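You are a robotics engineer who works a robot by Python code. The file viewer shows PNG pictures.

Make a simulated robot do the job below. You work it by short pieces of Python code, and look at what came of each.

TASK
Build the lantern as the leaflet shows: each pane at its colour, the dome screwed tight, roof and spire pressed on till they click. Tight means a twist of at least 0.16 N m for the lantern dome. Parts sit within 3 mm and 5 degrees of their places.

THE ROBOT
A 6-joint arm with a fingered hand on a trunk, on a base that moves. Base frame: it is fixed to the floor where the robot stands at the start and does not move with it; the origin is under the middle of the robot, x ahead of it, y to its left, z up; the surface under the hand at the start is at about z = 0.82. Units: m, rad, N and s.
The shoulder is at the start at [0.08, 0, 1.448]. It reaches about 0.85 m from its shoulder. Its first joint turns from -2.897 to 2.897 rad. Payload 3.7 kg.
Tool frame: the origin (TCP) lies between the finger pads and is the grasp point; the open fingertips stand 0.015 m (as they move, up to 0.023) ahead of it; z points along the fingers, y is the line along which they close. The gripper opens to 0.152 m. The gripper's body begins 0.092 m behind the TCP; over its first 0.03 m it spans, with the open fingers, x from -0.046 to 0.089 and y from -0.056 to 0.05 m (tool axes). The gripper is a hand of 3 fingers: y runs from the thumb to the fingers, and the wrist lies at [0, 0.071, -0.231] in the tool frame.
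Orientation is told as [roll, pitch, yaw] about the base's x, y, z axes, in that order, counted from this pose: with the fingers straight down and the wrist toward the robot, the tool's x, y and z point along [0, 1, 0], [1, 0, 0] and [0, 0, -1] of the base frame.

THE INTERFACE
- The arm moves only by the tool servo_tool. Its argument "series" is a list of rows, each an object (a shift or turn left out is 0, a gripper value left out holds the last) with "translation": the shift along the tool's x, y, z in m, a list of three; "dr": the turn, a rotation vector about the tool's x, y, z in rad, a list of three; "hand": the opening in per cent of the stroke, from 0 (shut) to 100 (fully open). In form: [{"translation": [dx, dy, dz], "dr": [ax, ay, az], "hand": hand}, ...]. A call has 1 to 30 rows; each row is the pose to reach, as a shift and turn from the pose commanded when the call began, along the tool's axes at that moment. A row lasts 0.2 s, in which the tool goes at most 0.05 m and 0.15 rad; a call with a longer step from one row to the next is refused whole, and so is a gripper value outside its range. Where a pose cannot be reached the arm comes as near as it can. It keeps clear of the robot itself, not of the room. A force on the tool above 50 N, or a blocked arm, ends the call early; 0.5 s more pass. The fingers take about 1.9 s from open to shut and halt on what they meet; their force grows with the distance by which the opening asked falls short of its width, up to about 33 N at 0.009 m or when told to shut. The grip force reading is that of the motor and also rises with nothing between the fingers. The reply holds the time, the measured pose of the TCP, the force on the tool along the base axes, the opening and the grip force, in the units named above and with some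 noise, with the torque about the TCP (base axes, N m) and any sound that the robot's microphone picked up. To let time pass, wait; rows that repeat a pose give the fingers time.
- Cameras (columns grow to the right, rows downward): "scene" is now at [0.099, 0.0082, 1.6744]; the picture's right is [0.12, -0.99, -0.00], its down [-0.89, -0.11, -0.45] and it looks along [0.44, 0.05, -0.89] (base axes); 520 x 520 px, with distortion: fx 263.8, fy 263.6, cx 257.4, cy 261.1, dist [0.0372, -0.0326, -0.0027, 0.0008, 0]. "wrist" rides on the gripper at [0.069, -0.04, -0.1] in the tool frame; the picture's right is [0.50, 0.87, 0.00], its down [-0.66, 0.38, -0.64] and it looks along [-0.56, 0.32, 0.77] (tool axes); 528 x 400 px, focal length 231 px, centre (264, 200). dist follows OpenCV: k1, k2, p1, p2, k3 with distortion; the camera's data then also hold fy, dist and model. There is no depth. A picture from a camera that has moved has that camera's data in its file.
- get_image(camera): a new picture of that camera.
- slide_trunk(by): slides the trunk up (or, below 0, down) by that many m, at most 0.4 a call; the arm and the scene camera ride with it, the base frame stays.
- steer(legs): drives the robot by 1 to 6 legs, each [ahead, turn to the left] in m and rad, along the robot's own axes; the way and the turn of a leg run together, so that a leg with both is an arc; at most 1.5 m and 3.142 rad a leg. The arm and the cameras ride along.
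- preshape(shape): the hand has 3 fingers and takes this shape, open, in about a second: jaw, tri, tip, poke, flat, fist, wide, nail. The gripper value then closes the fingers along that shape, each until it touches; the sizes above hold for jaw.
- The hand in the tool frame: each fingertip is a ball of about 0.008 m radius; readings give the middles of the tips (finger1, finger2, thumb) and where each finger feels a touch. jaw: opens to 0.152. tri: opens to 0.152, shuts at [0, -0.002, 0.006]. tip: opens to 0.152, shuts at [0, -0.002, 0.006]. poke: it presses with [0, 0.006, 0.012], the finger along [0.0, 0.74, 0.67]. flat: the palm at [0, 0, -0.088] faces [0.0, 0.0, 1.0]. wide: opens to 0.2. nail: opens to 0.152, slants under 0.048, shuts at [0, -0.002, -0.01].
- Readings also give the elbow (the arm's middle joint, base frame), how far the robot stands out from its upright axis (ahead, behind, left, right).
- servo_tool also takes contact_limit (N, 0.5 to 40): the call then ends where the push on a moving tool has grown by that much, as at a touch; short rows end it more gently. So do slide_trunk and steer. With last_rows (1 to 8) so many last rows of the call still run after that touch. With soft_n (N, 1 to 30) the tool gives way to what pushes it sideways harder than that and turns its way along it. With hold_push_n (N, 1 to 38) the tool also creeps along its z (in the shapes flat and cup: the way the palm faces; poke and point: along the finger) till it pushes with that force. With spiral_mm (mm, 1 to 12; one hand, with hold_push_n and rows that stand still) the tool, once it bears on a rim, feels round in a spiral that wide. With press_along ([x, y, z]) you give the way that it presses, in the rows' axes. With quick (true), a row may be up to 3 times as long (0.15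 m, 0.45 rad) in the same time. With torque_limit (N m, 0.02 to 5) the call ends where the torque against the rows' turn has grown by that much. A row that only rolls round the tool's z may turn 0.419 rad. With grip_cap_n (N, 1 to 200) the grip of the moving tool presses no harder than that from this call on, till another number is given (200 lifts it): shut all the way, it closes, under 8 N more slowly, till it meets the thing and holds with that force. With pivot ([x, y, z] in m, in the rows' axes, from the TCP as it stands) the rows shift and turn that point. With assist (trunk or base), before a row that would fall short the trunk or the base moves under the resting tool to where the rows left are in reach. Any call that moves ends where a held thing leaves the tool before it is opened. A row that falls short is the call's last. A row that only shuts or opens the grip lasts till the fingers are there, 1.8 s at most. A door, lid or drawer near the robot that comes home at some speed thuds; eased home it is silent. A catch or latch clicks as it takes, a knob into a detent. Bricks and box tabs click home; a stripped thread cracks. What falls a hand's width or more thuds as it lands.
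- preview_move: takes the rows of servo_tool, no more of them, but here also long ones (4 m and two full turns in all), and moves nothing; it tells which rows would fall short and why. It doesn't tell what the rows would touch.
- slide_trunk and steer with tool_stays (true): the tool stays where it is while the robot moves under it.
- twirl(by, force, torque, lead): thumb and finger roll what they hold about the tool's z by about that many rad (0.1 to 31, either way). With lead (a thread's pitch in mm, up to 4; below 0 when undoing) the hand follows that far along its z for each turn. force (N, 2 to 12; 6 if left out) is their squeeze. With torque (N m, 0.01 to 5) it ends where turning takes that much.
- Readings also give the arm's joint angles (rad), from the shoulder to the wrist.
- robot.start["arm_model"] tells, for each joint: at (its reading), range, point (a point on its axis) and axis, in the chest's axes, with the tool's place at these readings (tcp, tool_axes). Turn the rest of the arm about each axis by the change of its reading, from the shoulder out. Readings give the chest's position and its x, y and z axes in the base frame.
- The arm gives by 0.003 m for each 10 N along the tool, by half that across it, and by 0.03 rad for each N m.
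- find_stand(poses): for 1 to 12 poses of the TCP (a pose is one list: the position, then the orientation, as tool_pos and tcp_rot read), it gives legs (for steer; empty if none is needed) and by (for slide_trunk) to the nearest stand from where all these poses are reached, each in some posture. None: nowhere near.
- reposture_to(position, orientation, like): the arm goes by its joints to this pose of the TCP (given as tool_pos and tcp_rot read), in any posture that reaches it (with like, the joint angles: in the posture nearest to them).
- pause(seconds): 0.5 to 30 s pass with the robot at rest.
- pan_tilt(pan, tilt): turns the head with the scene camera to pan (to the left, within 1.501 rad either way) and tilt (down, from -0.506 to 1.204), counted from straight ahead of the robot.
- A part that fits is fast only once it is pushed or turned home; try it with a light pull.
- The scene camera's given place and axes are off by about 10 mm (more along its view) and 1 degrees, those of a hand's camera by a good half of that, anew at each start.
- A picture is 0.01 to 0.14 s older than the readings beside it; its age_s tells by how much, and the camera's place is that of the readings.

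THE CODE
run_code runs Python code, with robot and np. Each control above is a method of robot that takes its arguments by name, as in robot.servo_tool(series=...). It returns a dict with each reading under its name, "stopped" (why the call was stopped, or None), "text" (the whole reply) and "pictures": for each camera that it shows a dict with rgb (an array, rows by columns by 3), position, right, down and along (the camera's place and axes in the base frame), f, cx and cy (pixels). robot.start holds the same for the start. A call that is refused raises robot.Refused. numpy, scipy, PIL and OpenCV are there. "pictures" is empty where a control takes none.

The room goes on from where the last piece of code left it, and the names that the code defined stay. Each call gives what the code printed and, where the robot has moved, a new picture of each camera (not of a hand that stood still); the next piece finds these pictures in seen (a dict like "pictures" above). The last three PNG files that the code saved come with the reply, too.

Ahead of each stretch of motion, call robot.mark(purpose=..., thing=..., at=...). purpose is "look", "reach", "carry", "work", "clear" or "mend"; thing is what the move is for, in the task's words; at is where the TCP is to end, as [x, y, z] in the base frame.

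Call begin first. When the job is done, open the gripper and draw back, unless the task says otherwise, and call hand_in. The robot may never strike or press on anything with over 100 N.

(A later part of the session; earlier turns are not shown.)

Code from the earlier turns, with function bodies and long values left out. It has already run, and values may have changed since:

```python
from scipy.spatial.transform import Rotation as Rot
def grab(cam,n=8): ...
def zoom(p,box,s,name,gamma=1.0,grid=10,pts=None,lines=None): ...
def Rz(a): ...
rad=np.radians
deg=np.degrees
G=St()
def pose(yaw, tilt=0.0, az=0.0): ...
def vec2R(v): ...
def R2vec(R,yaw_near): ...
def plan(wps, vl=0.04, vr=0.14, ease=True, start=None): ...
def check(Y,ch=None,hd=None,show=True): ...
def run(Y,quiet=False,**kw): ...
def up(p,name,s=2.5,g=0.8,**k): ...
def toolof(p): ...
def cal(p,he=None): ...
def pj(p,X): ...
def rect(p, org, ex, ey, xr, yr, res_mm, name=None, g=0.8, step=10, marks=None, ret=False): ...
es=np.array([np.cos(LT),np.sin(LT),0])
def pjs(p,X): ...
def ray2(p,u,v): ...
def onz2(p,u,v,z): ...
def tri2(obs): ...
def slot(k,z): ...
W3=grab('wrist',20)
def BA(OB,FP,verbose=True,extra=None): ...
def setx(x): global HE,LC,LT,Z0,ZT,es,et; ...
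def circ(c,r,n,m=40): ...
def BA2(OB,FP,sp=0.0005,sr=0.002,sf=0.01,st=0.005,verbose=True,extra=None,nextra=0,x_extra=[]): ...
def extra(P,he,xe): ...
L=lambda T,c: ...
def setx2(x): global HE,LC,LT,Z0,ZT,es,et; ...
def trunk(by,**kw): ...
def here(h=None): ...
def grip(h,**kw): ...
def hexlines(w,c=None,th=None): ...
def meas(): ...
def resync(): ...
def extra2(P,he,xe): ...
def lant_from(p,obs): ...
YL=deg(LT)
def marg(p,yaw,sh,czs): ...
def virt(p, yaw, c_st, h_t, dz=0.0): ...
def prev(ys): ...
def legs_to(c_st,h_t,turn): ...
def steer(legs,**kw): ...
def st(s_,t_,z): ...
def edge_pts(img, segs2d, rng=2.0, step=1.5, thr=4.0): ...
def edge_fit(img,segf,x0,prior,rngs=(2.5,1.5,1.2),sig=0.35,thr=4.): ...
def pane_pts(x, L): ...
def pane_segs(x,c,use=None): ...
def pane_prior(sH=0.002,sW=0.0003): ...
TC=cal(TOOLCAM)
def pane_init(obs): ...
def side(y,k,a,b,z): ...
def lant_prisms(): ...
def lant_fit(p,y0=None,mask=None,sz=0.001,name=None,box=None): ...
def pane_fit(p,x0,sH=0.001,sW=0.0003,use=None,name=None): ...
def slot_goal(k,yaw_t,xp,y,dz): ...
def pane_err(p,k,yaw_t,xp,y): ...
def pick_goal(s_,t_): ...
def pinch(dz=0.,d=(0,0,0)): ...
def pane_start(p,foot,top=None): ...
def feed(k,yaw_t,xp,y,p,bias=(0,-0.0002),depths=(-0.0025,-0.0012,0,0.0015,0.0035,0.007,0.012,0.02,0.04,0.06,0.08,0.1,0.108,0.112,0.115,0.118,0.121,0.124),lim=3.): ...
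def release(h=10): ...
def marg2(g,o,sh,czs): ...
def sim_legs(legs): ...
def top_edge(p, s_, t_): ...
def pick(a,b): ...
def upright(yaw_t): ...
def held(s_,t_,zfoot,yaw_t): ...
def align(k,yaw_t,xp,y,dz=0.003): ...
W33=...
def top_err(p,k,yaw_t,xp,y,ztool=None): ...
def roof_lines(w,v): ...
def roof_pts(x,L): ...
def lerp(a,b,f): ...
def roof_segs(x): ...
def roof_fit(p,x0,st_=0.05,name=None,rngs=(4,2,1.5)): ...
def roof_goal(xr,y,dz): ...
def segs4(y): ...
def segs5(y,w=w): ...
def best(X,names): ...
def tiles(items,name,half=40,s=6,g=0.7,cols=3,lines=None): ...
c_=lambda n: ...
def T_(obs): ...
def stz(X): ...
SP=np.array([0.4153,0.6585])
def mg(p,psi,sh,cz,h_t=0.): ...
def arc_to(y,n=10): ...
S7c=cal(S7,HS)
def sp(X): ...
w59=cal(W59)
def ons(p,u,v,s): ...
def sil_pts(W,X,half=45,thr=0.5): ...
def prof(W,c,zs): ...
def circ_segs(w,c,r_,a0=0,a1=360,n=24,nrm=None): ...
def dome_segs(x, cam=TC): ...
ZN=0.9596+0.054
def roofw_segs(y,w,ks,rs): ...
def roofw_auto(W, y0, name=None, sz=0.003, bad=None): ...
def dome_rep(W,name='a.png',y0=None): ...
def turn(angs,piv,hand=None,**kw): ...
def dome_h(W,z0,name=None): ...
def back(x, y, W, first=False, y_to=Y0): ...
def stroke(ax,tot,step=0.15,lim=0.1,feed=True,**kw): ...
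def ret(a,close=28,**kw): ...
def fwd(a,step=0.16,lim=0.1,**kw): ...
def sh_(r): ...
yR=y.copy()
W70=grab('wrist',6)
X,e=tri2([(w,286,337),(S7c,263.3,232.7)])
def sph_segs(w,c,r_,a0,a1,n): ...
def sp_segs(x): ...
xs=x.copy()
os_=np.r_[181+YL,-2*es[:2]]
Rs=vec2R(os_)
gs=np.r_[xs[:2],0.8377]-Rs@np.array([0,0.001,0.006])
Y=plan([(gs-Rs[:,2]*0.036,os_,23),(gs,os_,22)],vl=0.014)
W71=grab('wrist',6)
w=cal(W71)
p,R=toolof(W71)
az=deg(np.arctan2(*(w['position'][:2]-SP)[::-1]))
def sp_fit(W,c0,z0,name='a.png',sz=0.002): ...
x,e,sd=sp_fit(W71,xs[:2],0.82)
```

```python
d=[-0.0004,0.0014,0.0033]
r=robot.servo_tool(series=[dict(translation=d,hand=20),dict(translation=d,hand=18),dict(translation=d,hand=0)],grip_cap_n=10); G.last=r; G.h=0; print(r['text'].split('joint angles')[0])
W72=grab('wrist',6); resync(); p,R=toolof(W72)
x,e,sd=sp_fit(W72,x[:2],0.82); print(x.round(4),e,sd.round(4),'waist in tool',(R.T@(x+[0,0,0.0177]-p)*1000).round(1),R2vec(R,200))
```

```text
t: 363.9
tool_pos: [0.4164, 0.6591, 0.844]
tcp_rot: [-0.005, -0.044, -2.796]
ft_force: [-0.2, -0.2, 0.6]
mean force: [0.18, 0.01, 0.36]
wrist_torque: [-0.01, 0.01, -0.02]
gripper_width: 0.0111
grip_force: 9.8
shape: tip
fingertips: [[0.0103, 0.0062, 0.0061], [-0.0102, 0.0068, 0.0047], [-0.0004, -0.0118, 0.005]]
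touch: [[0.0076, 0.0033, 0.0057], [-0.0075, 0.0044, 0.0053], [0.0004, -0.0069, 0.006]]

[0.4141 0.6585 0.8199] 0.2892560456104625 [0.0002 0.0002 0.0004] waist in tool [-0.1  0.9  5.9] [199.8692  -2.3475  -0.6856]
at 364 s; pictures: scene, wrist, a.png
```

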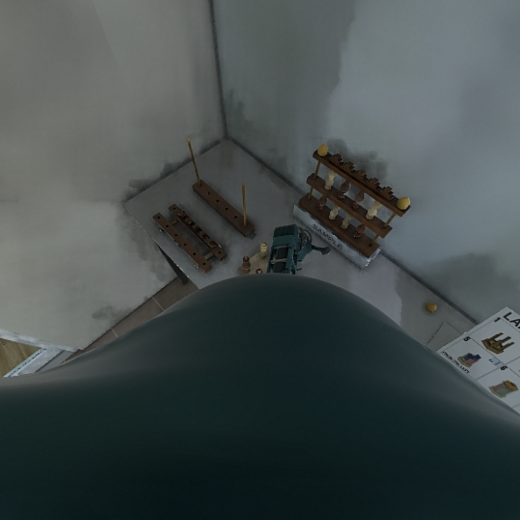

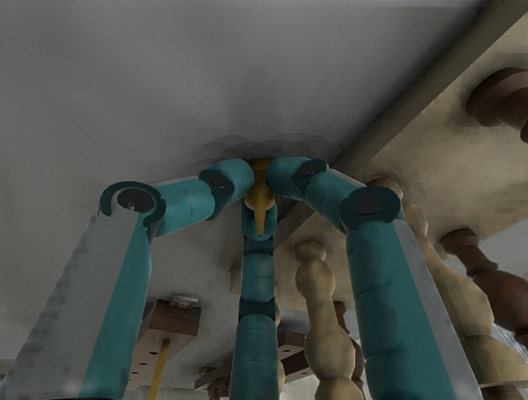

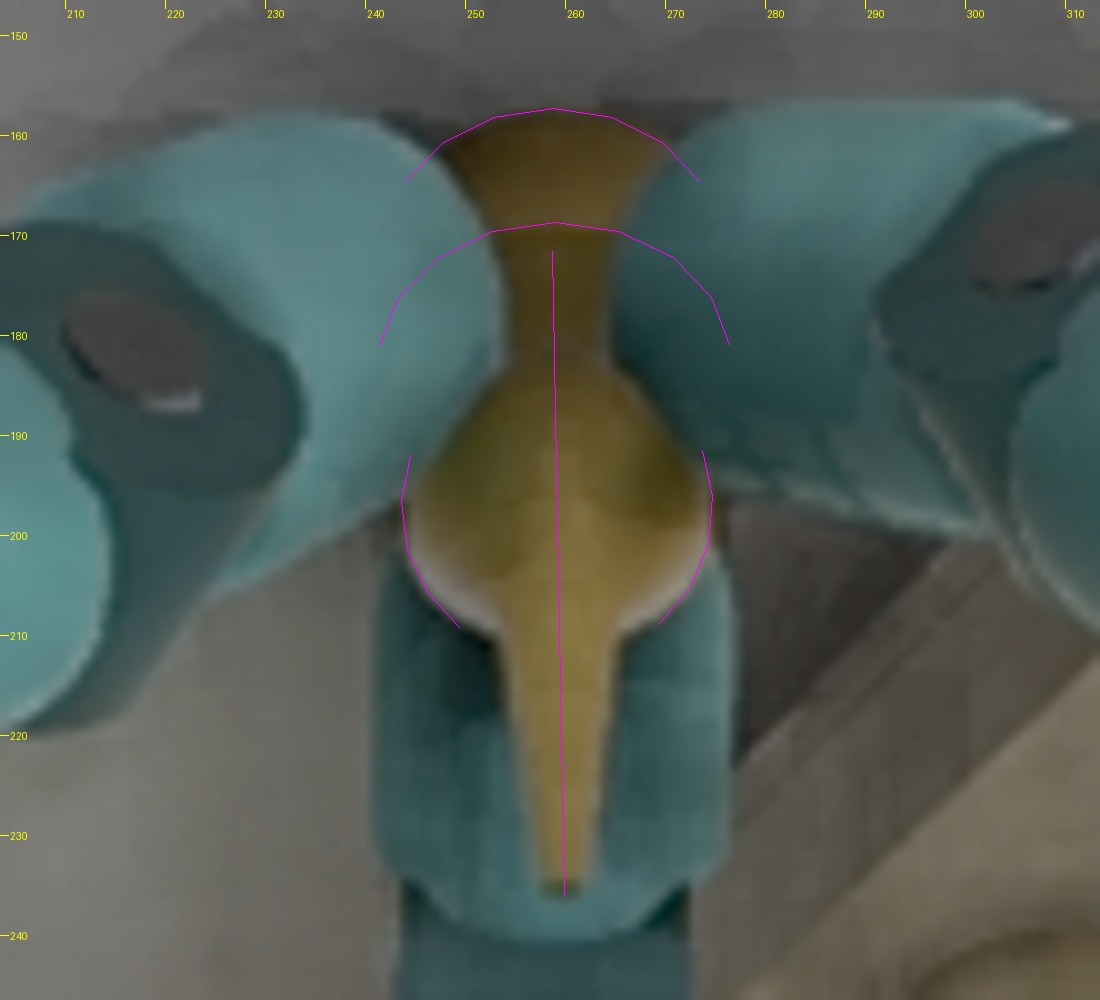

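```python
xf=R.T@(x-p); axs=R.T@np.array([0,0,1.]); print(xf,axs)
ZD=ZN+0.0481; LN2=np.array([0.5143,-0.0285])
Rg=Rz(rad(92+YL-G.yaw))@G.R; og=R2vec(Rg,92+YL); print(og)
goal=np.r_[LN2,ZD+0.0075+0.011]-Rg@xf
oi=lambda psi:R2vec(Rz(rad(psi+YL-G.yaw))@G.R,psi+YL)
ps=G.p.copy(); o0=oi(G.yaw-YL)
Y=plan([(ps+[0,0,0.03]+0.002*es,o0,0),(ps+[0,0,0.10]+0.012*es,o0,0),(st(0.64,0.41,1.0),oi(172),0),(st(0.63,0.2,1.07),oi(148),0),(st(0.56,-0.04,1.115),oi(114),0),(goal+[0.001,0.008,0.007],og+[1,0,0],0),(goal,og,0)])
print(goal,prev(Y)); print(np.c_[[stz(y[:3]) for y in Y],Y[:,3]-YL,[check([y],show=False) for y in Y]].round(3))
```

```text
[-0.      0.0001  0.0235] [-0.0027  0.0426 -0.9991]
[110.9375  -0.7292   2.3343]
[ 0.5146 -0.0296  1.1037] every row is in reach

[[  0.608   0.488   0.863 180.932   0.603]
 [  0.611   0.489   0.901 180.932   0.527]
 [  0.618   0.489   0.939 180.932   0.464]
 [  0.628   0.469   0.969 178.87    0.412]
 [  0.636   0.436   0.987 175.083   0.38 ]
 [  0.641   0.402   1.004 171.078   0.353]
 [  0.643   0.367   1.019 167.126   0.324]
 [  0.644   0.331   1.033 163.167   0.296]
 [  0.643   0.294   1.044 159.132   0.269]
 [  0.64    0.257   1.055 154.953   0.245]
 [  0.634   0.22    1.065 150.553   0.224]
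 [  0.626   0.184   1.074 145.856   0.207]
 [  0.616   0.148   1.083 140.909   0.195]
 [  0.607   0.111   1.093 135.786   0.186]
 [  0.596   0.075   1.101 130.549   0.182]
 [  0.586   0.039   1.108 125.258   0.183]
 [  0.574   0.002   1.113 119.982   0.189]
 [  0.562  -0.034   1.115 114.807   0.202]
 [  0.548  -0.07    1.115 109.806   0.217]
 [  0.53   -0.104   1.115 104.95    0.231]
 [  0.51   -0.137   1.114 100.191   0.249]
 [  0.49   -0.17    1.112  95.464   0.272]
 [  0.48   -0.189   1.11   92.853   0.29 ]
 [  0.477  -0.195   1.104  92.      0.302]]
at 364 s; pictures: scene, wrist
```

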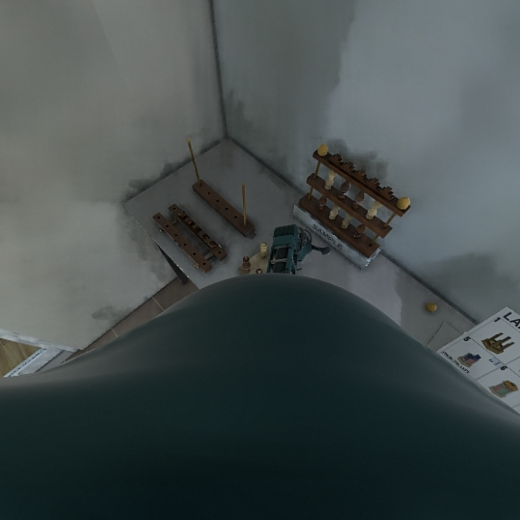

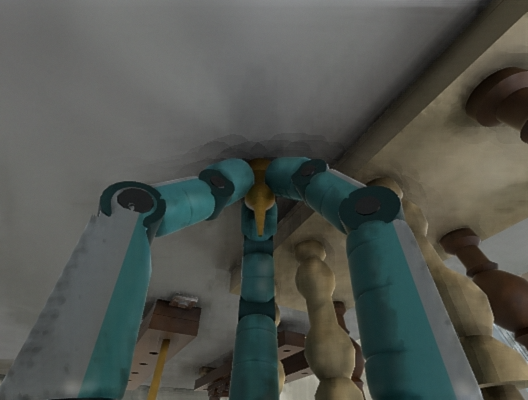

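```python
robot.mark(purpose='carry',thing='spire',at=(goal-[0,0,0.0185]).tolist())
r=run(Y)
W73=grab('wrist',6); up(W73,'a.png'); zoom(W73,(205,100,315,245),8,'b.png',0.7)
y,e,sd,n=roofw_auto(W73,yR); y,e,sd,n=roofw_auto(W73,y,'c.png'); p,R=toolof(W73); print(y.round(4),deg(y[2]),e,n,'tool',p,R2vec(R,110),'foot',p+R@xf,'axis',R@axs)
```

```text
stopped : None | t : 369.3 | tool_pos : [0.5123, -0.0291, 1.104] | tcp_rot : [-0.004, -0.041, 1.933] | ft_force : [-0.8, -0.5, -0.1] | wrist_torque : [0.02, 0.02, 0.02] | gripper_width : 0.0101 | grip_force : 9.8 | fingertips : [[0.0103, 0.0062, 0.0061], [-0.0116, 0.0057, 0.0045], [0.0003, -0.0115, 0.0057]] | touch : [[0.0056, 0.0043, 0.0061], [-0.0074, 0.0035, 0.0058], [0.0009, -0.0063, 0.0062]] | joint angles : [1.691, 0.644, 0.0, 1.524, -0.316, -1.581, -2.704] | joints allow a turn about the tool's z of : [1.047, -0.349] | trunk travel left (down, up) : [-0.831, 0.009] | robot x, y, heading : [0.0806, 0.251, 1.023] | chest position : [0.0796, 0.2512, 1.471] | 
err mm [-2.3  0.5  0.3]
[ 0.514  -0.0284  0.3327  0.0002] 19.063170724921147 0.2407336125330745 221 tool [ 0.5113 -0.0276  1.1029] [111.0362  -0.6747   2.3097] foot [ 0.5109 -0.0265  1.0794] axis [-0.001   0.0004  1.    ]
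at 369 s; pictures: scene, wrist, a.png, b.png, c.png
```

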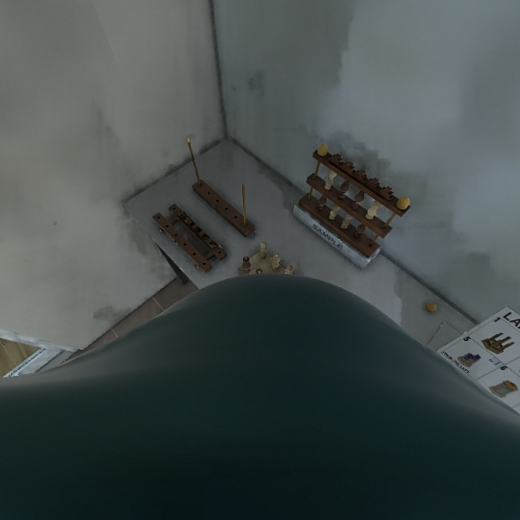

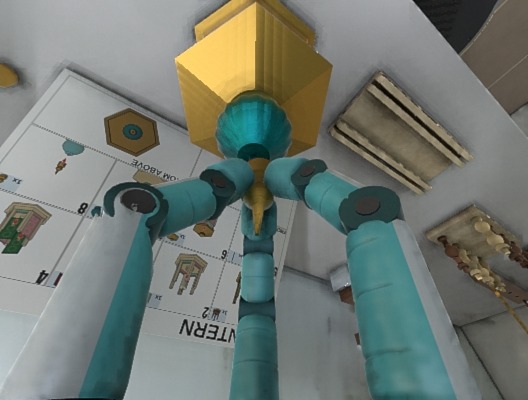

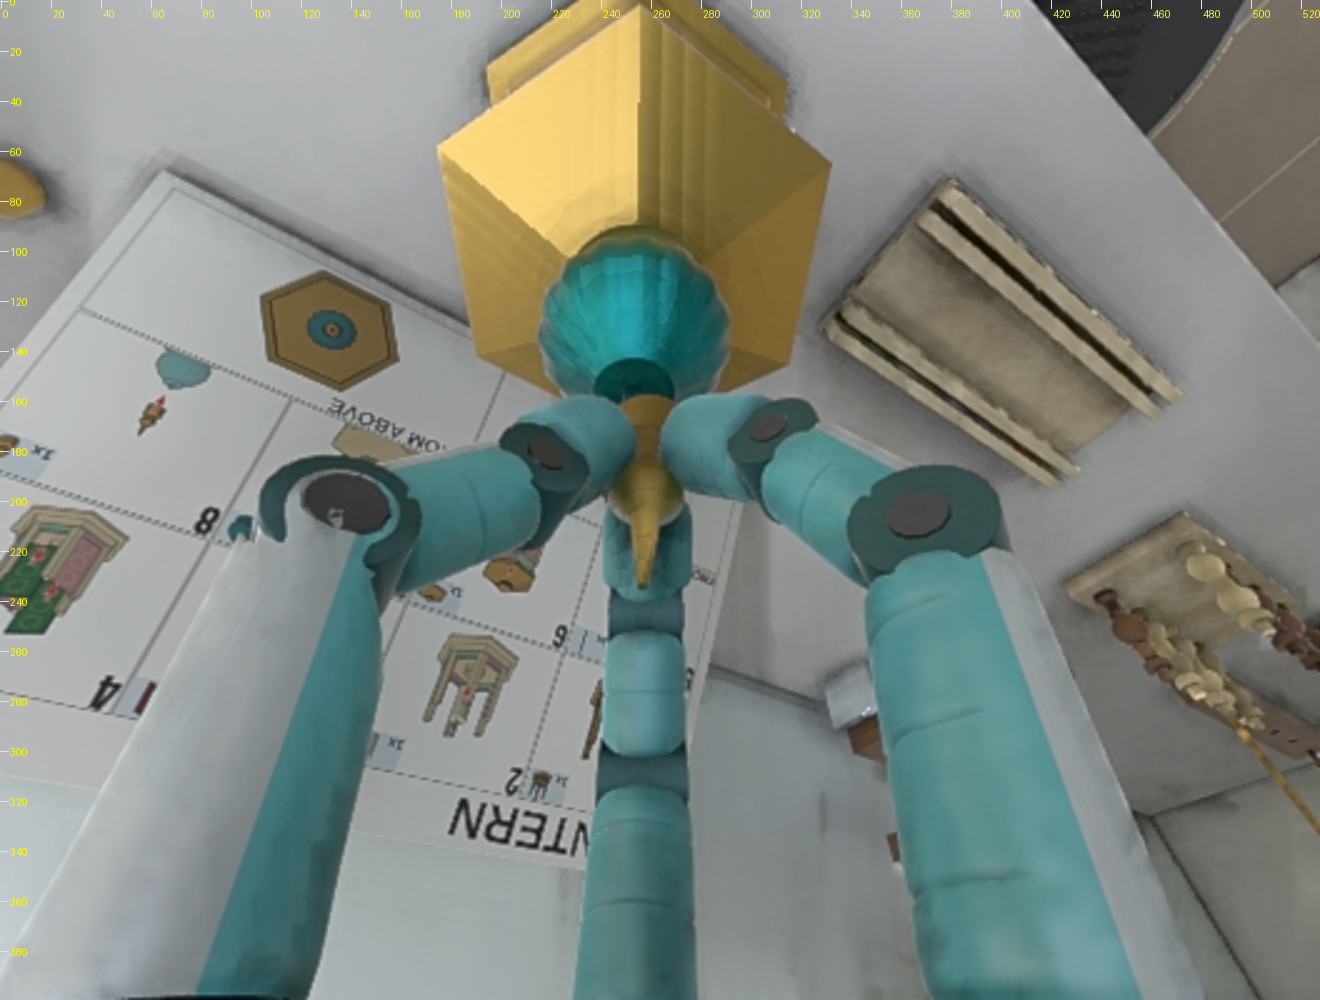

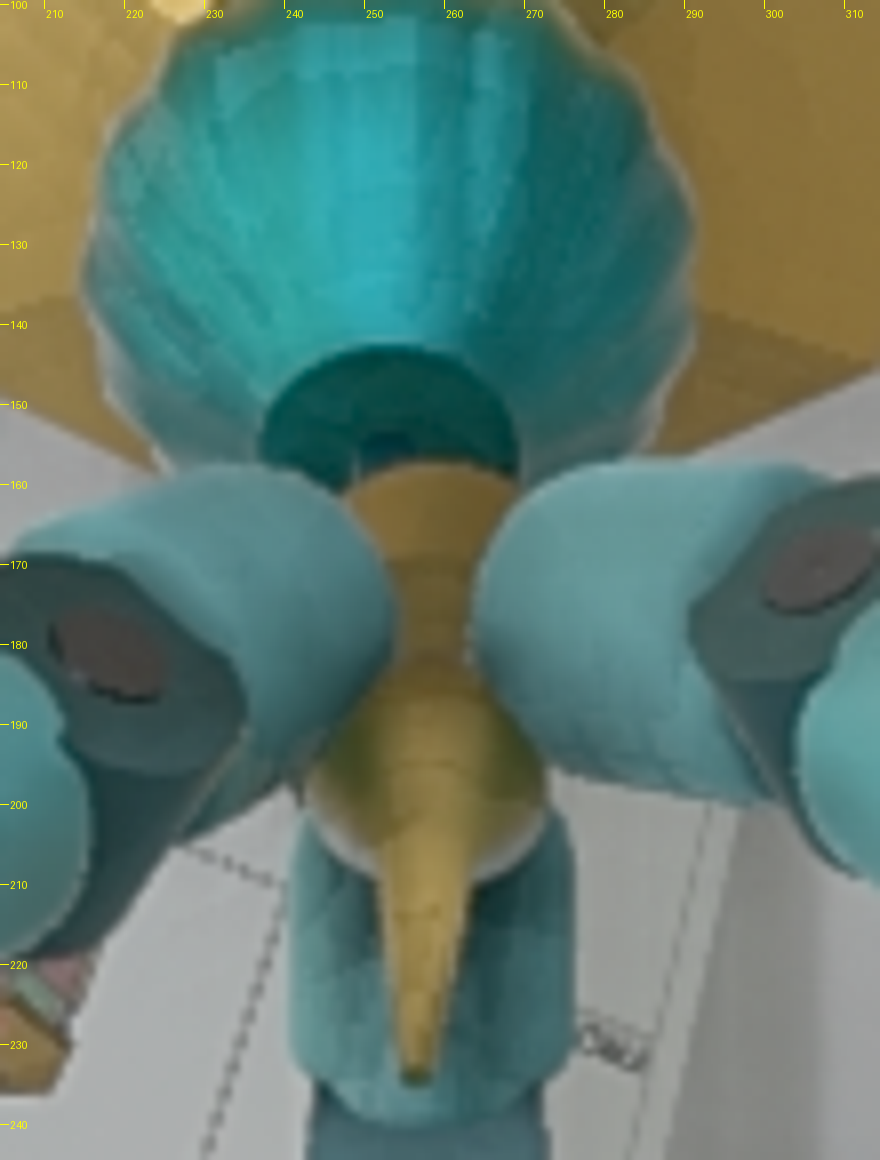

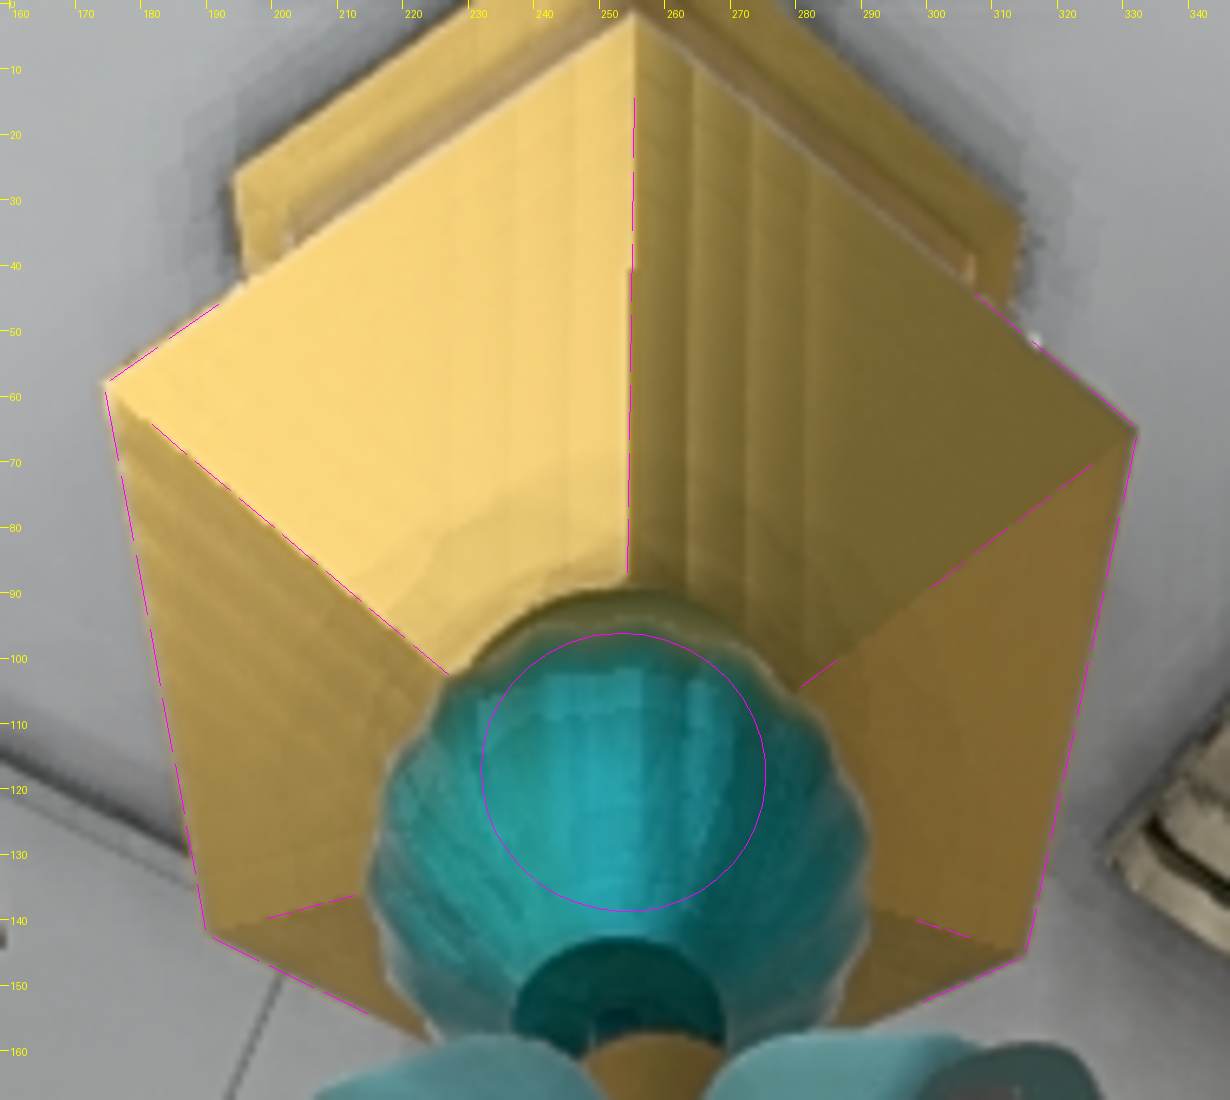

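```python
def spt_segs(v,cam=TC):
    # v: waist (tool), tilt of the up axis
    a=np.array([v[3],v[4],-1.]); a/=np.linalg.norm(a); f=v[:3]-0.0177*a
    e1=np.array([0.862,-0.507,0]); e1=e1-a*(a@e1); e1/=np.linalg.norm(e1); e2=np.cross(a,e1)
    def ring(h,r_,a0,a1,n):
        t=rad(np.linspace(a0,a1,n+1))[:,None]; uv=pj(cam,f+h*a+r_*(np.cos(t)*e1+np.sin(t)*e2)); return [uv[i:i+2] for i in range(n)]
    L=ring(0,0.0101,-32,32,4)
    c=f+0.0235*a; d=c-cam['position']; D=np.linalg.norm(d); d/=D; u1=np.cross(d,a); u1/=np.linalg.norm(u1); u2=np.cross(u1,d)
    for a0,a1 in ((5,50),(130,175)):
        t=rad(np.linspace(a0,a1,4))[:,None]; uv=pj(cam,c+0.0082*(np.cos(t)*u1+np.sin(t)*u2)); L+=[uv[i:i+2] for i in range(3)]
    for sg in (1,-1): L.append(pj(cam,np.array([f+0.036*a+sg*v[5]*e2,f+0.048*a+sg*v[6]*e2])))
    L.append(pj(cam,np.array([f+v[7]*a-0.0006*e2,f+v[7]*a+0.0006*e2])))
    return L
p2,R2=toolof(W72); a0=axs/-axs[2]; v0=np.r_[xf+0.0177*axs,a0[:2],0.0026,0.0012,0.0505]
vA,Q,e,sd=edge_fit(W72['rgb'],spt_segs,v0,lambda v:np.r_[(v[:3]-v0[:3])/0.0003,(v[3:5]-v0[3:5])/0.003],rngs=(2,1.5)); print(vA.round(4),e)
v1=vA.copy(); v1[3:5]-=0.025*np.array([0.507,0.862])
vB,Q,e,sd=edge_fit(W73['rgb'],spt_segs,v1,lambda v:np.r_[(v[:2]-vA[:2])/0.002,(v[2]-vA[2])/0.0004,(v[5:]-vA[5:])/0.00005],rngs=(3,2,1.5)); print(vB.round(4),e,sd.round(4))
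zoom(W73,(215,135,305,245),10,'a.png',0.7,lines=spt_segs(vB))
a=np.r_[vB[3:5],-1]; a/=np.linalg.norm(a); xf2=vB[:3]-0.0177*a
w=cal(W73); az=deg(np.arctan2(*(w['position'][:2]-y[:2])[::-1]))
xt,Q,e,sd=edge_fit(W73['rgb'],lambda x:circ_segs(w,[x[0],x[1],ZD+y[3]],0.0109,az-85,az+85,12),y[:2],lambda x:np.zeros(0)); print('dome top',xt,e,'roof',y[:2])
print('foot',p+R@xf2,'axis deg',deg(R@a))
```

```text
[ 0.      0.0008  0.0057 -0.0034  0.0424  0.0027  0.0013  0.0501] 0.21483694517309285
[ 0.0001  0.0004  0.0057 -0.0081  0.0033  0.0027  0.0012  0.0501] 0.16763399187529554 [0.0003 0.0002 0.0004 0.0076 0.0052 0.     0.0001 0.    ]
dome top [ 0.5141 -0.0283] 0.11654862391218586 roof [ 0.514  -0.0284]
foot [ 0.5106 -0.0264  1.0795] axis deg [ 1.0423 -1.9646 57.2526]
at 369 s; pictures: a.png
```

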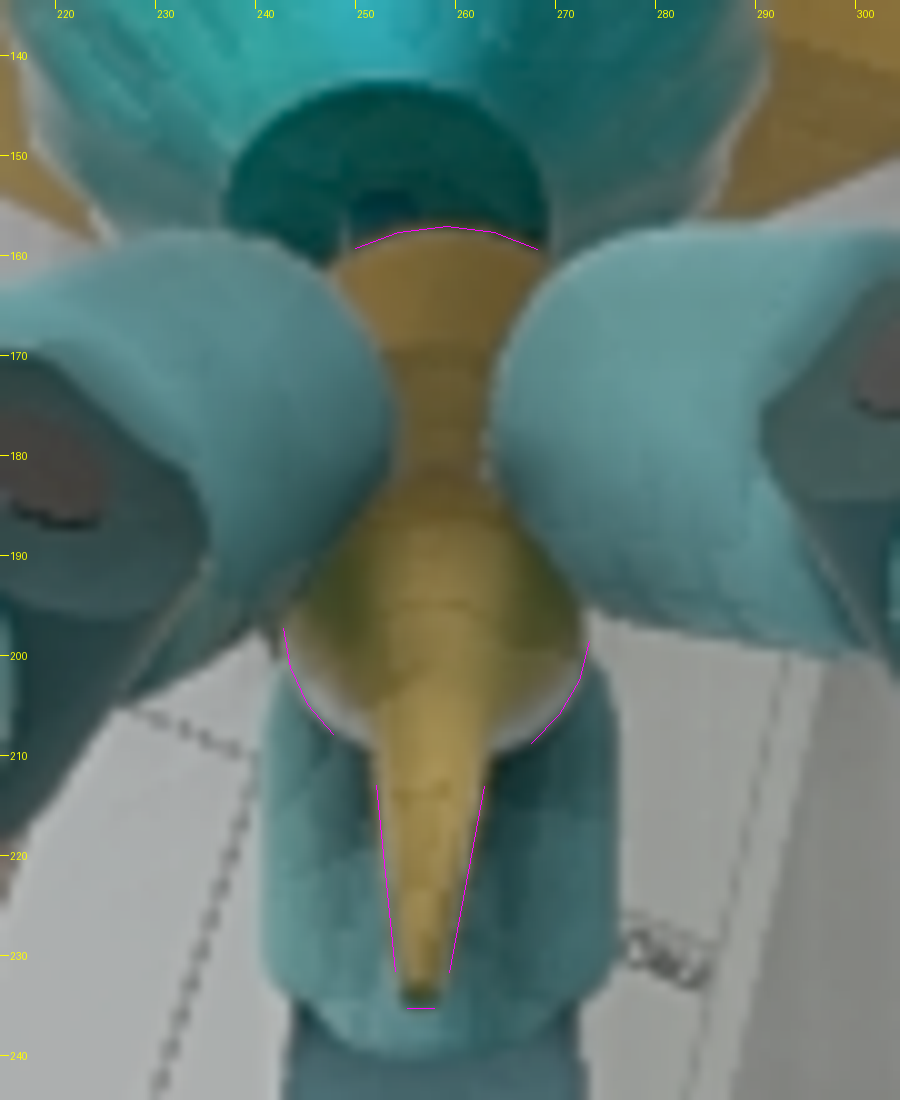

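```python
resync()
axs=a.copy(); xf=xf2.copy()
Rv=pose(G.yaw); u=Rv@axs; Rg=Rot.from_rotvec(np.cross(u,[0,0,1.])).as_matrix()@Rv; og=R2vec(Rg,G.yaw); print(og)
goal=np.r_[xt,ZD+y[3]+0.0075+0.003]-Rg@xf
Y=plan([(goal,og,0)],vl=0.004,vr=0.02); print(Y.round(4))
r=run(Y)
def sp_rep(W,name='a.png'):
    y,e,sd,n=roofw_auto(W,yR); p,R=toolof(W)
    v,Q,e2,sd=edge_fit(W['rgb'],spt_segs,vB,lambda v:np.r_[(v[:2]-vB[:2])/0.002,(v[2]-vB[2])/0.0006,(v[5:]-vA[5:])/0.00005],rngs=(3,2,1.5))
    a=np.r_[v[3:5],-1]; a/=np.linalg.norm(a); f=p+R@(v[:3]-0.0177*a); d=f-np.r_[y[:2],ZD+y[3]]
    print('foot-dome top mm',(d*1000).round(1),'axis deg',deg(R@a)[:2].round(1),'v',v[:5].round(4),round(e2,2),'roof',y.round(4),round(e,2))
    zoom(W,(205,105,315,245),8,name,0.7,lines=spt_segs(v)+[pj(cal(W),circ(np.r_[y[:2],ZD+y[3]],0.0109,[0,0,1]))]); return d
yR=y.copy(); W74=grab('wrist',6); d=sp_rep(W74)
```

```text
[111.0362   0.3678   0.3446]
[[  0.512   -0.0279   1.1011 111.0362  -0.4141   1.8184   0.    ]
 [  0.5136  -0.0284   1.0976 111.0362   0.1071   0.8358   0.    ]
 [  0.5143  -0.0287   1.0958 111.0362   0.3678   0.3446   0.    ]]
stopped : None | t : 370.3 | tool_pos : [0.5156, -0.0303, 1.0968] | tcp_rot : [-0.014, -0.007, 1.938] | ft_force : [-0.1, -0.4, -0.3] | wrist_torque : [0.01, -0.01, -0.02] | gripper_width : 0.0101 | grip_force : 10.0 | fingertips : [[0.0103, 0.0062, 0.0061], [-0.0116, 0.0057, 0.0045], [0.0003, -0.0115, 0.0057]] | touch : [[0.0053, 0.0028, 0.0051], [-0.0075, 0.0043, 0.0056], [0.0, -0.0071, 0.0067]] | joint angles : [1.684, 0.621, 0.0, 1.536, -0.326, -1.536, -2.69] | joints allow a turn about the tool's z of : [1.222, -0.349] | trunk travel left (down, up) : [-0.831, 0.009] | robot x, y, heading : [0.0806, 0.251, 1.023] | chest position : [0.0796, 0.2513, 1.471] |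 
err mm [ 1.3 -1.6  1. ]
foot-dome top mm [ 0.5  0.1 11.4] axis deg [-0.2 -0.4] v [ 0.0002  0.0004  0.0056 -0.0076  0.002 ] 0.2 roof [ 0.5136 -0.0282  0.3317  0.0001] 0.27
at 370 s; pictures: scene, wrist, a.png
```

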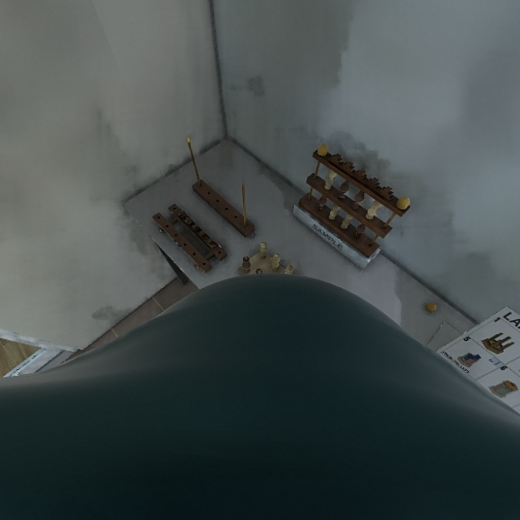

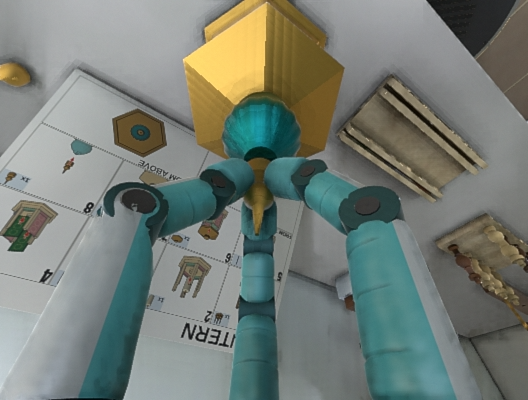

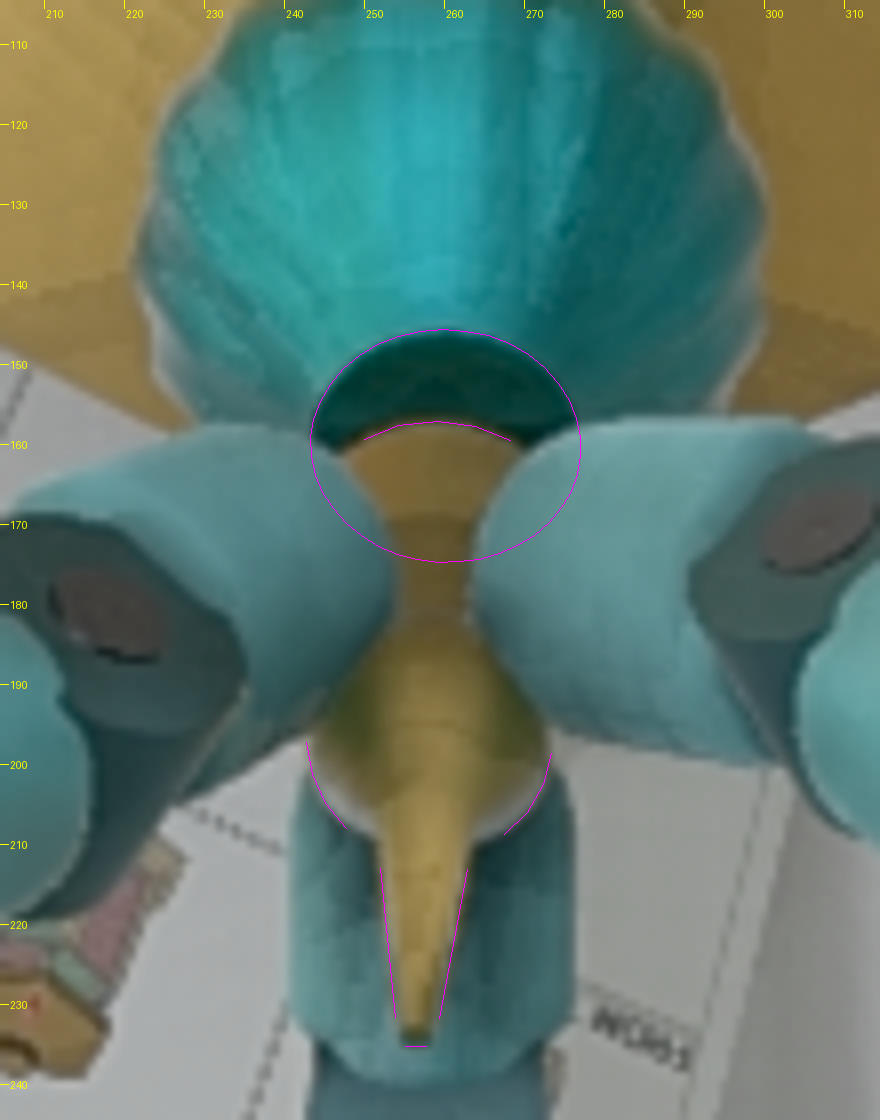

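```python
robot.mark(purpose='work',thing='spire',at=(G.p-[0,0,0.012]).tolist())
pq=G.p+[-0.0003,0,0]
Y=np.array([np.r_[pq-[0,0,dz],og,0] for dz in (0.002,0.004,0.006,0.008,0.010,0.012,0.014,0.016)])
r=run(Y,contact_limit=4.5); print(r['text'].split('head pan')[1])
W75=grab('wrist',6); d=sp_rep(W75)
```

```text
t: 372.5
tool_pos: [0.5147, -0.0305, 1.0866]
tcp_rot: [-0.014, -0.007, 1.938]
ft_force: [-0.6, 2.5, 0.9]
wrist_torque: [0.0, 0.01, 0.0]
gripper_width: 0.01
grip_force: 10.5
shape: tip
fingertips: [[0.011, 0.0054, 0.0056], [-0.0116, 0.0057, 0.0045], [0.0003, -0.0115, 0.0057]]
touch: [[0.0063, 0.0039, 0.0053], [-0.0071, 0.0033, 0.0052], [0.0006, -0.0063, 0.0058]]
joint angles: [1.686, 0.609, 0.0, 1.51, -0.326, -1.503, -2.679]
elbow: [0.2966, 0.1833, 1.2109]
joints allow a turn about the tool's z of: [1.222, -0.349]
trunk travel left (down, up): [-0.831, 0.009]
robot x, y, heading: [0.0806, 0.2511, 1.023]
stands out: [0.268, 0.268, 0.304, 0.572]
chest position: [0.0788, 0.2525, 1.4691]
chest axes: [[0.5219, 0.853, -0.0005], [-0.853, 0.5219, -0.0006], [-0.0003, 0.0007, 1.0]]
head pan, tilt: [0.12, 1.107]
heard: snap
stopped in row 8: the force on the tool changed by as much as was asked; the commanded pose now lies on the row's line, as far along as the tool got
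, tilt: [0.12, 1.107]
heard: snap
stopped in row 8: the force on the tool changed by as much as was asked; the commanded pose now lies on the row's line, as far along as the tool got
foot-dome top mm [-1.  -1.1  0.9] axis deg [1.3 0.6] v [ 0.001   0.0002  0.005  -0.0377  0.0107] 0.2 roof [ 0.5144 -0.0287  0.3319  0.0006] 0.29
at 372 s; pictures: scene, wrist, a.png
```

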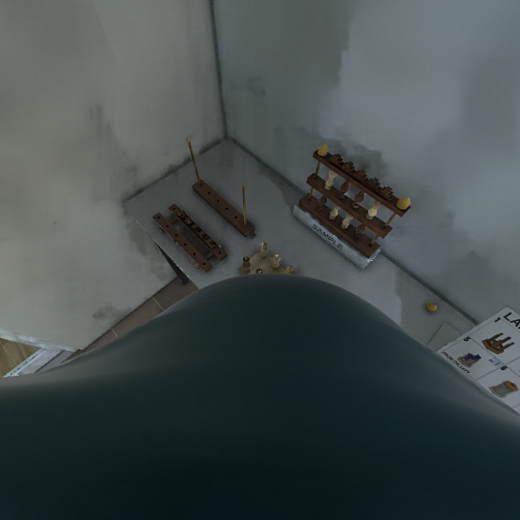

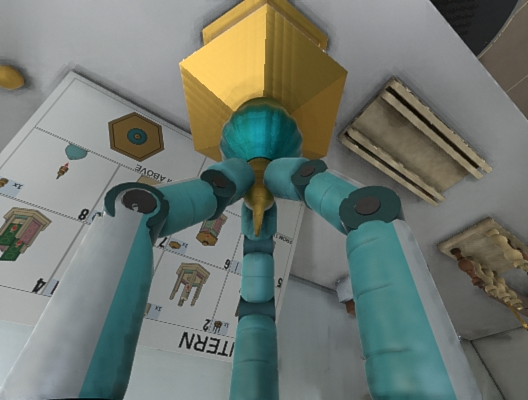

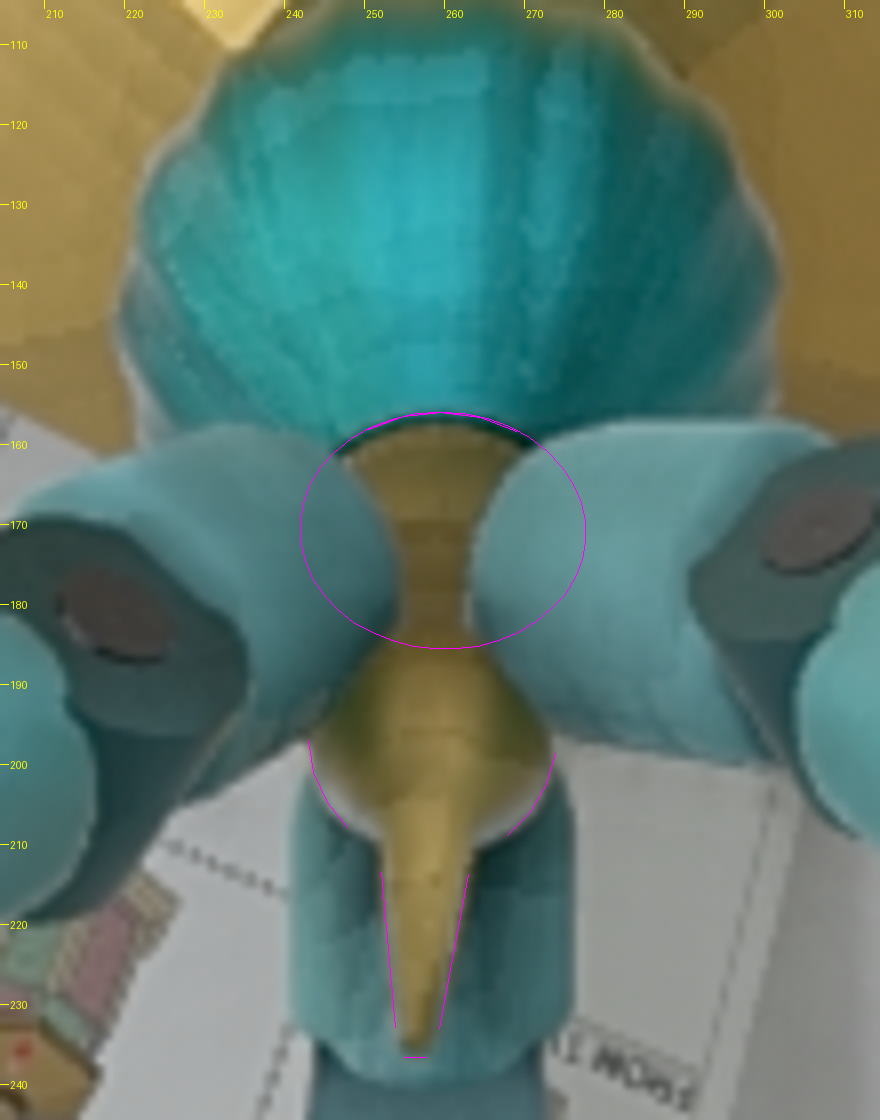

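```python
r=robot.servo_tool(series=[dict(translation=[0,0,-a]) for a in (0.0015,0.003,0.003,0.003)],contact_limit=5); G.last=r; print(r['text'].split('joint angles')[0],r['text'].split('head pan')[1])
W76=grab('wrist',6); d=sp_rep(W76)
```

```text
t: 373.4
tool_pos: [0.5149, -0.0304, 1.0869]
tcp_rot: [-0.012, -0.009, 1.938]
ft_force: [-1.8, 1.7, -3.5]
mean force: [-1.49, 1.66, -3.45]
wrist_torque: [-0.01, 0.04, 0.01]
gripper_width: 0.01
grip_force: 10.0
shape: tip
fingertips: [[0.011, 0.0054, 0.0056], [-0.0115, 0.0052, 0.0063], [0.0003, -0.0115, 0.0057]]
touch: [[0.0058, 0.0034, 0.0048], [-0.0072, 0.0041, 0.0048], [0.0002, -0.0064, 0.006]]
 , tilt: [0.12, 1.107]
foot-dome top mm [-1.9 -2.2  4. ] axis deg [-1.4 -2.5] v [ 0.0034 -0.0011  0.0022  0.0258 -0.0224] 0.28 roof [ 0.5144 -0.0287  0.3318  0.0007] 0.27
at 373 s; pictures: scene, wrist, a.png
```

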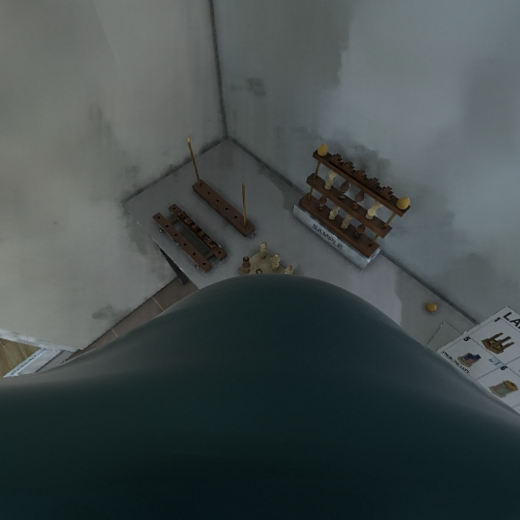

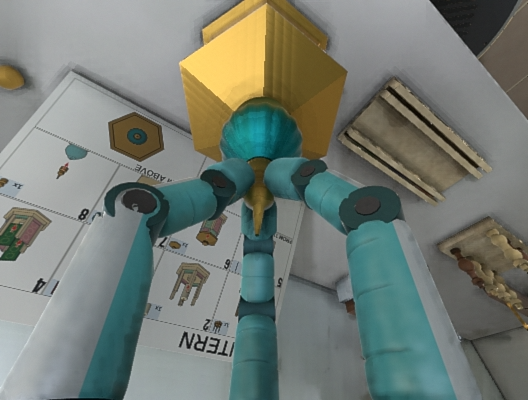

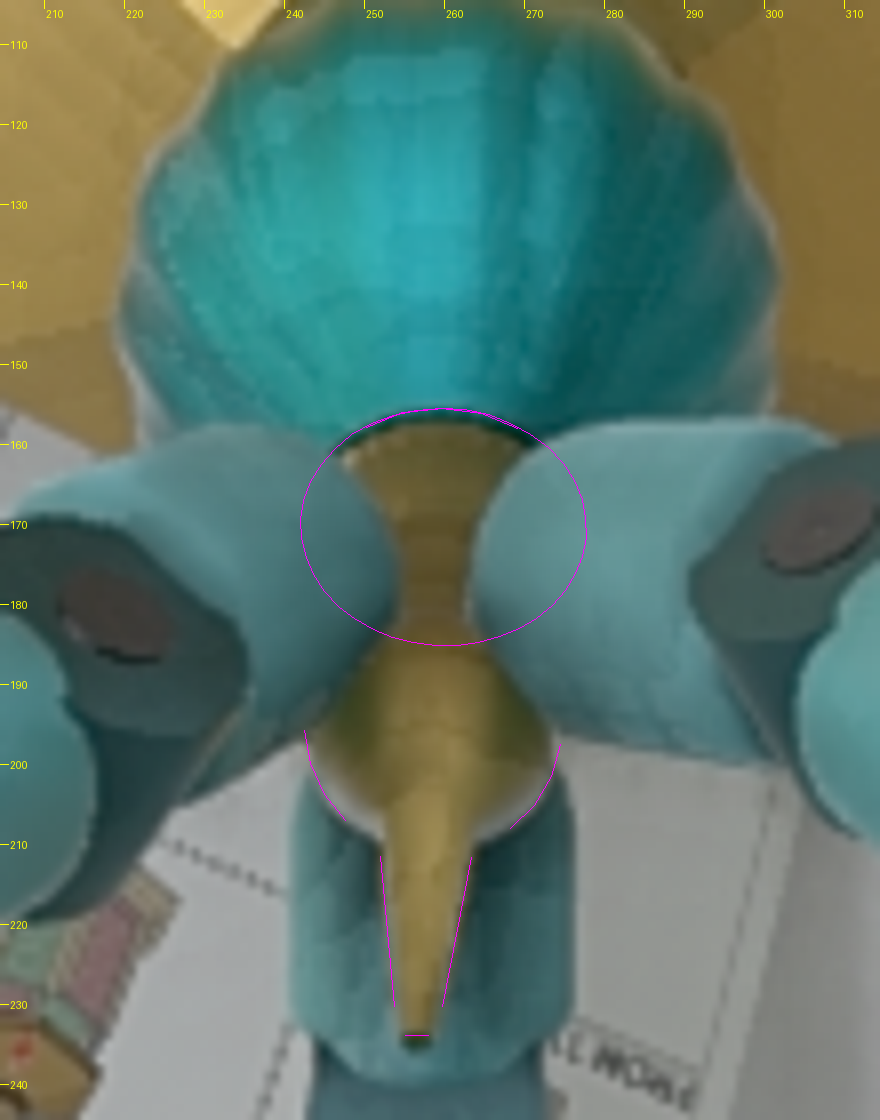

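```python
pe=np.array([0.425,-0.085,1.16])
robot.mark(purpose='clear',thing='spire',at=pe.tolist())
r=robot.servo_tool(series=[dict(translation=[0,0,0.002],hand=8),dict(translation=[0,0,0.002],hand=32)]); G.last=r; sh_(r)
resync(); G.h=32; ps=G.p.copy()
Y=plan([(ps+[0,0,0.025],G.yaw,42),(ps+[-0.006,-0.004,0.055],G.yaw,52),(pe,G.yaw-3,70)],vl=0.03)
print(check(Y,show=False),prev(Y),r['gripper_width']); print(Y.round(3))
```

```text
{'stopped': None, 't': 374.9, 'tool_pos': [0.5152, -0.0305, 1.0867], 'tcp_rot': [-0.014, -0.007, 1.938], 'ft_force': [0.5, 0.5, 0.0], 'wrist_torque': [-0.01, 0.02, 0.01], 'gripper_width': 0.0484, 'grip_force': 0.0} 
0.11515804079658132 every row is in reach
 0.0484
[[  0.515  -0.03    1.098 111.057   0.199   0.242  37.072]
 [  0.514  -0.03    1.123 111.057   0.      0.     45.975]
 [  0.505  -0.036   1.145 111.015   0.      0.     54.605]
 [  0.485  -0.048   1.154 110.406   0.      0.     61.969]
 [  0.464  -0.061   1.158 109.599   0.      0.     66.206]
 [  0.442  -0.075   1.16  108.746   0.      0.     68.786]
 [  0.43   -0.082   1.16  108.272   0.      0.     69.691]
 [  0.425  -0.085   1.16  108.057   0.      0.     70.   ]]
at 375 s; pictures: scene, wrist
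```

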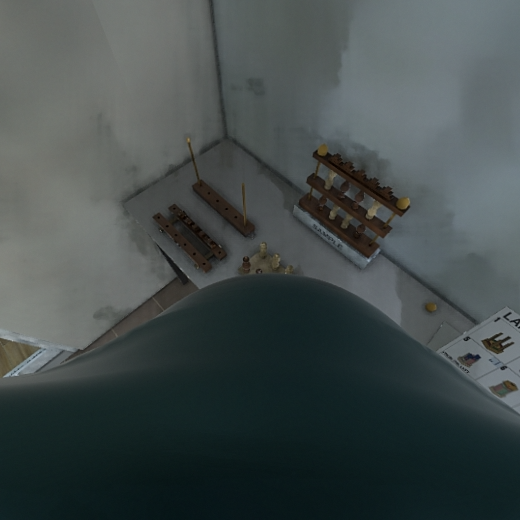

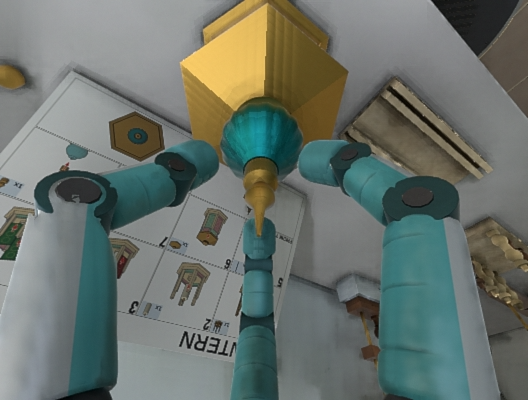

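```python
pe=np.array([0.395,-0.10,1.165])
Y=plan([(ps+[0,0,0.025],G.yaw,42),(ps+[-0.006,-0.004,0.055],G.yaw,52),(pe,G.yaw-4,75)],vl=0.03)
m=check(Y,show=False); print(m,prev(Y))
robot.mark(purpose='clear',thing='spire',at=pe.tolist())
if m>0.05: r=run(Y)
W78=grab('wrist',8); S8=grab('scene',6); up(W78,'a.png'); zoom(S8,(225,200,385,300),8,'b.png',0.7)
```

```text
0.0720812139852125 every row is in reach

stopped : None | t : 377.3 | tool_pos : [0.3952, -0.1018, 1.1657] | tcp_rot : [0.005, 0.0, 1.865] | ft_force : [0.0, 0.3, -0.3] | wrist_torque : [0.01, 0.04, 0.03] | gripper_width : 0.1116 | grip_force : 0.0 | fingertips : [[0.0561, 0.0315, 0.0073], [-0.0558, 0.0321, 0.0063], [0.0005, -0.065, 0.0062]] | joint angles : [1.967, 0.656, 0.0, 1.772, -0.218, -1.751, -2.929] | joints allow a turn about the tool's z of : [0.873, 0.0] | trunk travel left (down, up) : [-0.831, 0.009] | robot x, y, heading : [0.0806, 0.251, 1.023] | chest position : [0.0809, 0.252, 1.4699] | 
err mm [ 0.2 -1.8  0.7]
at 377 s; pictures: scene, wrist, a.png, b.png
```

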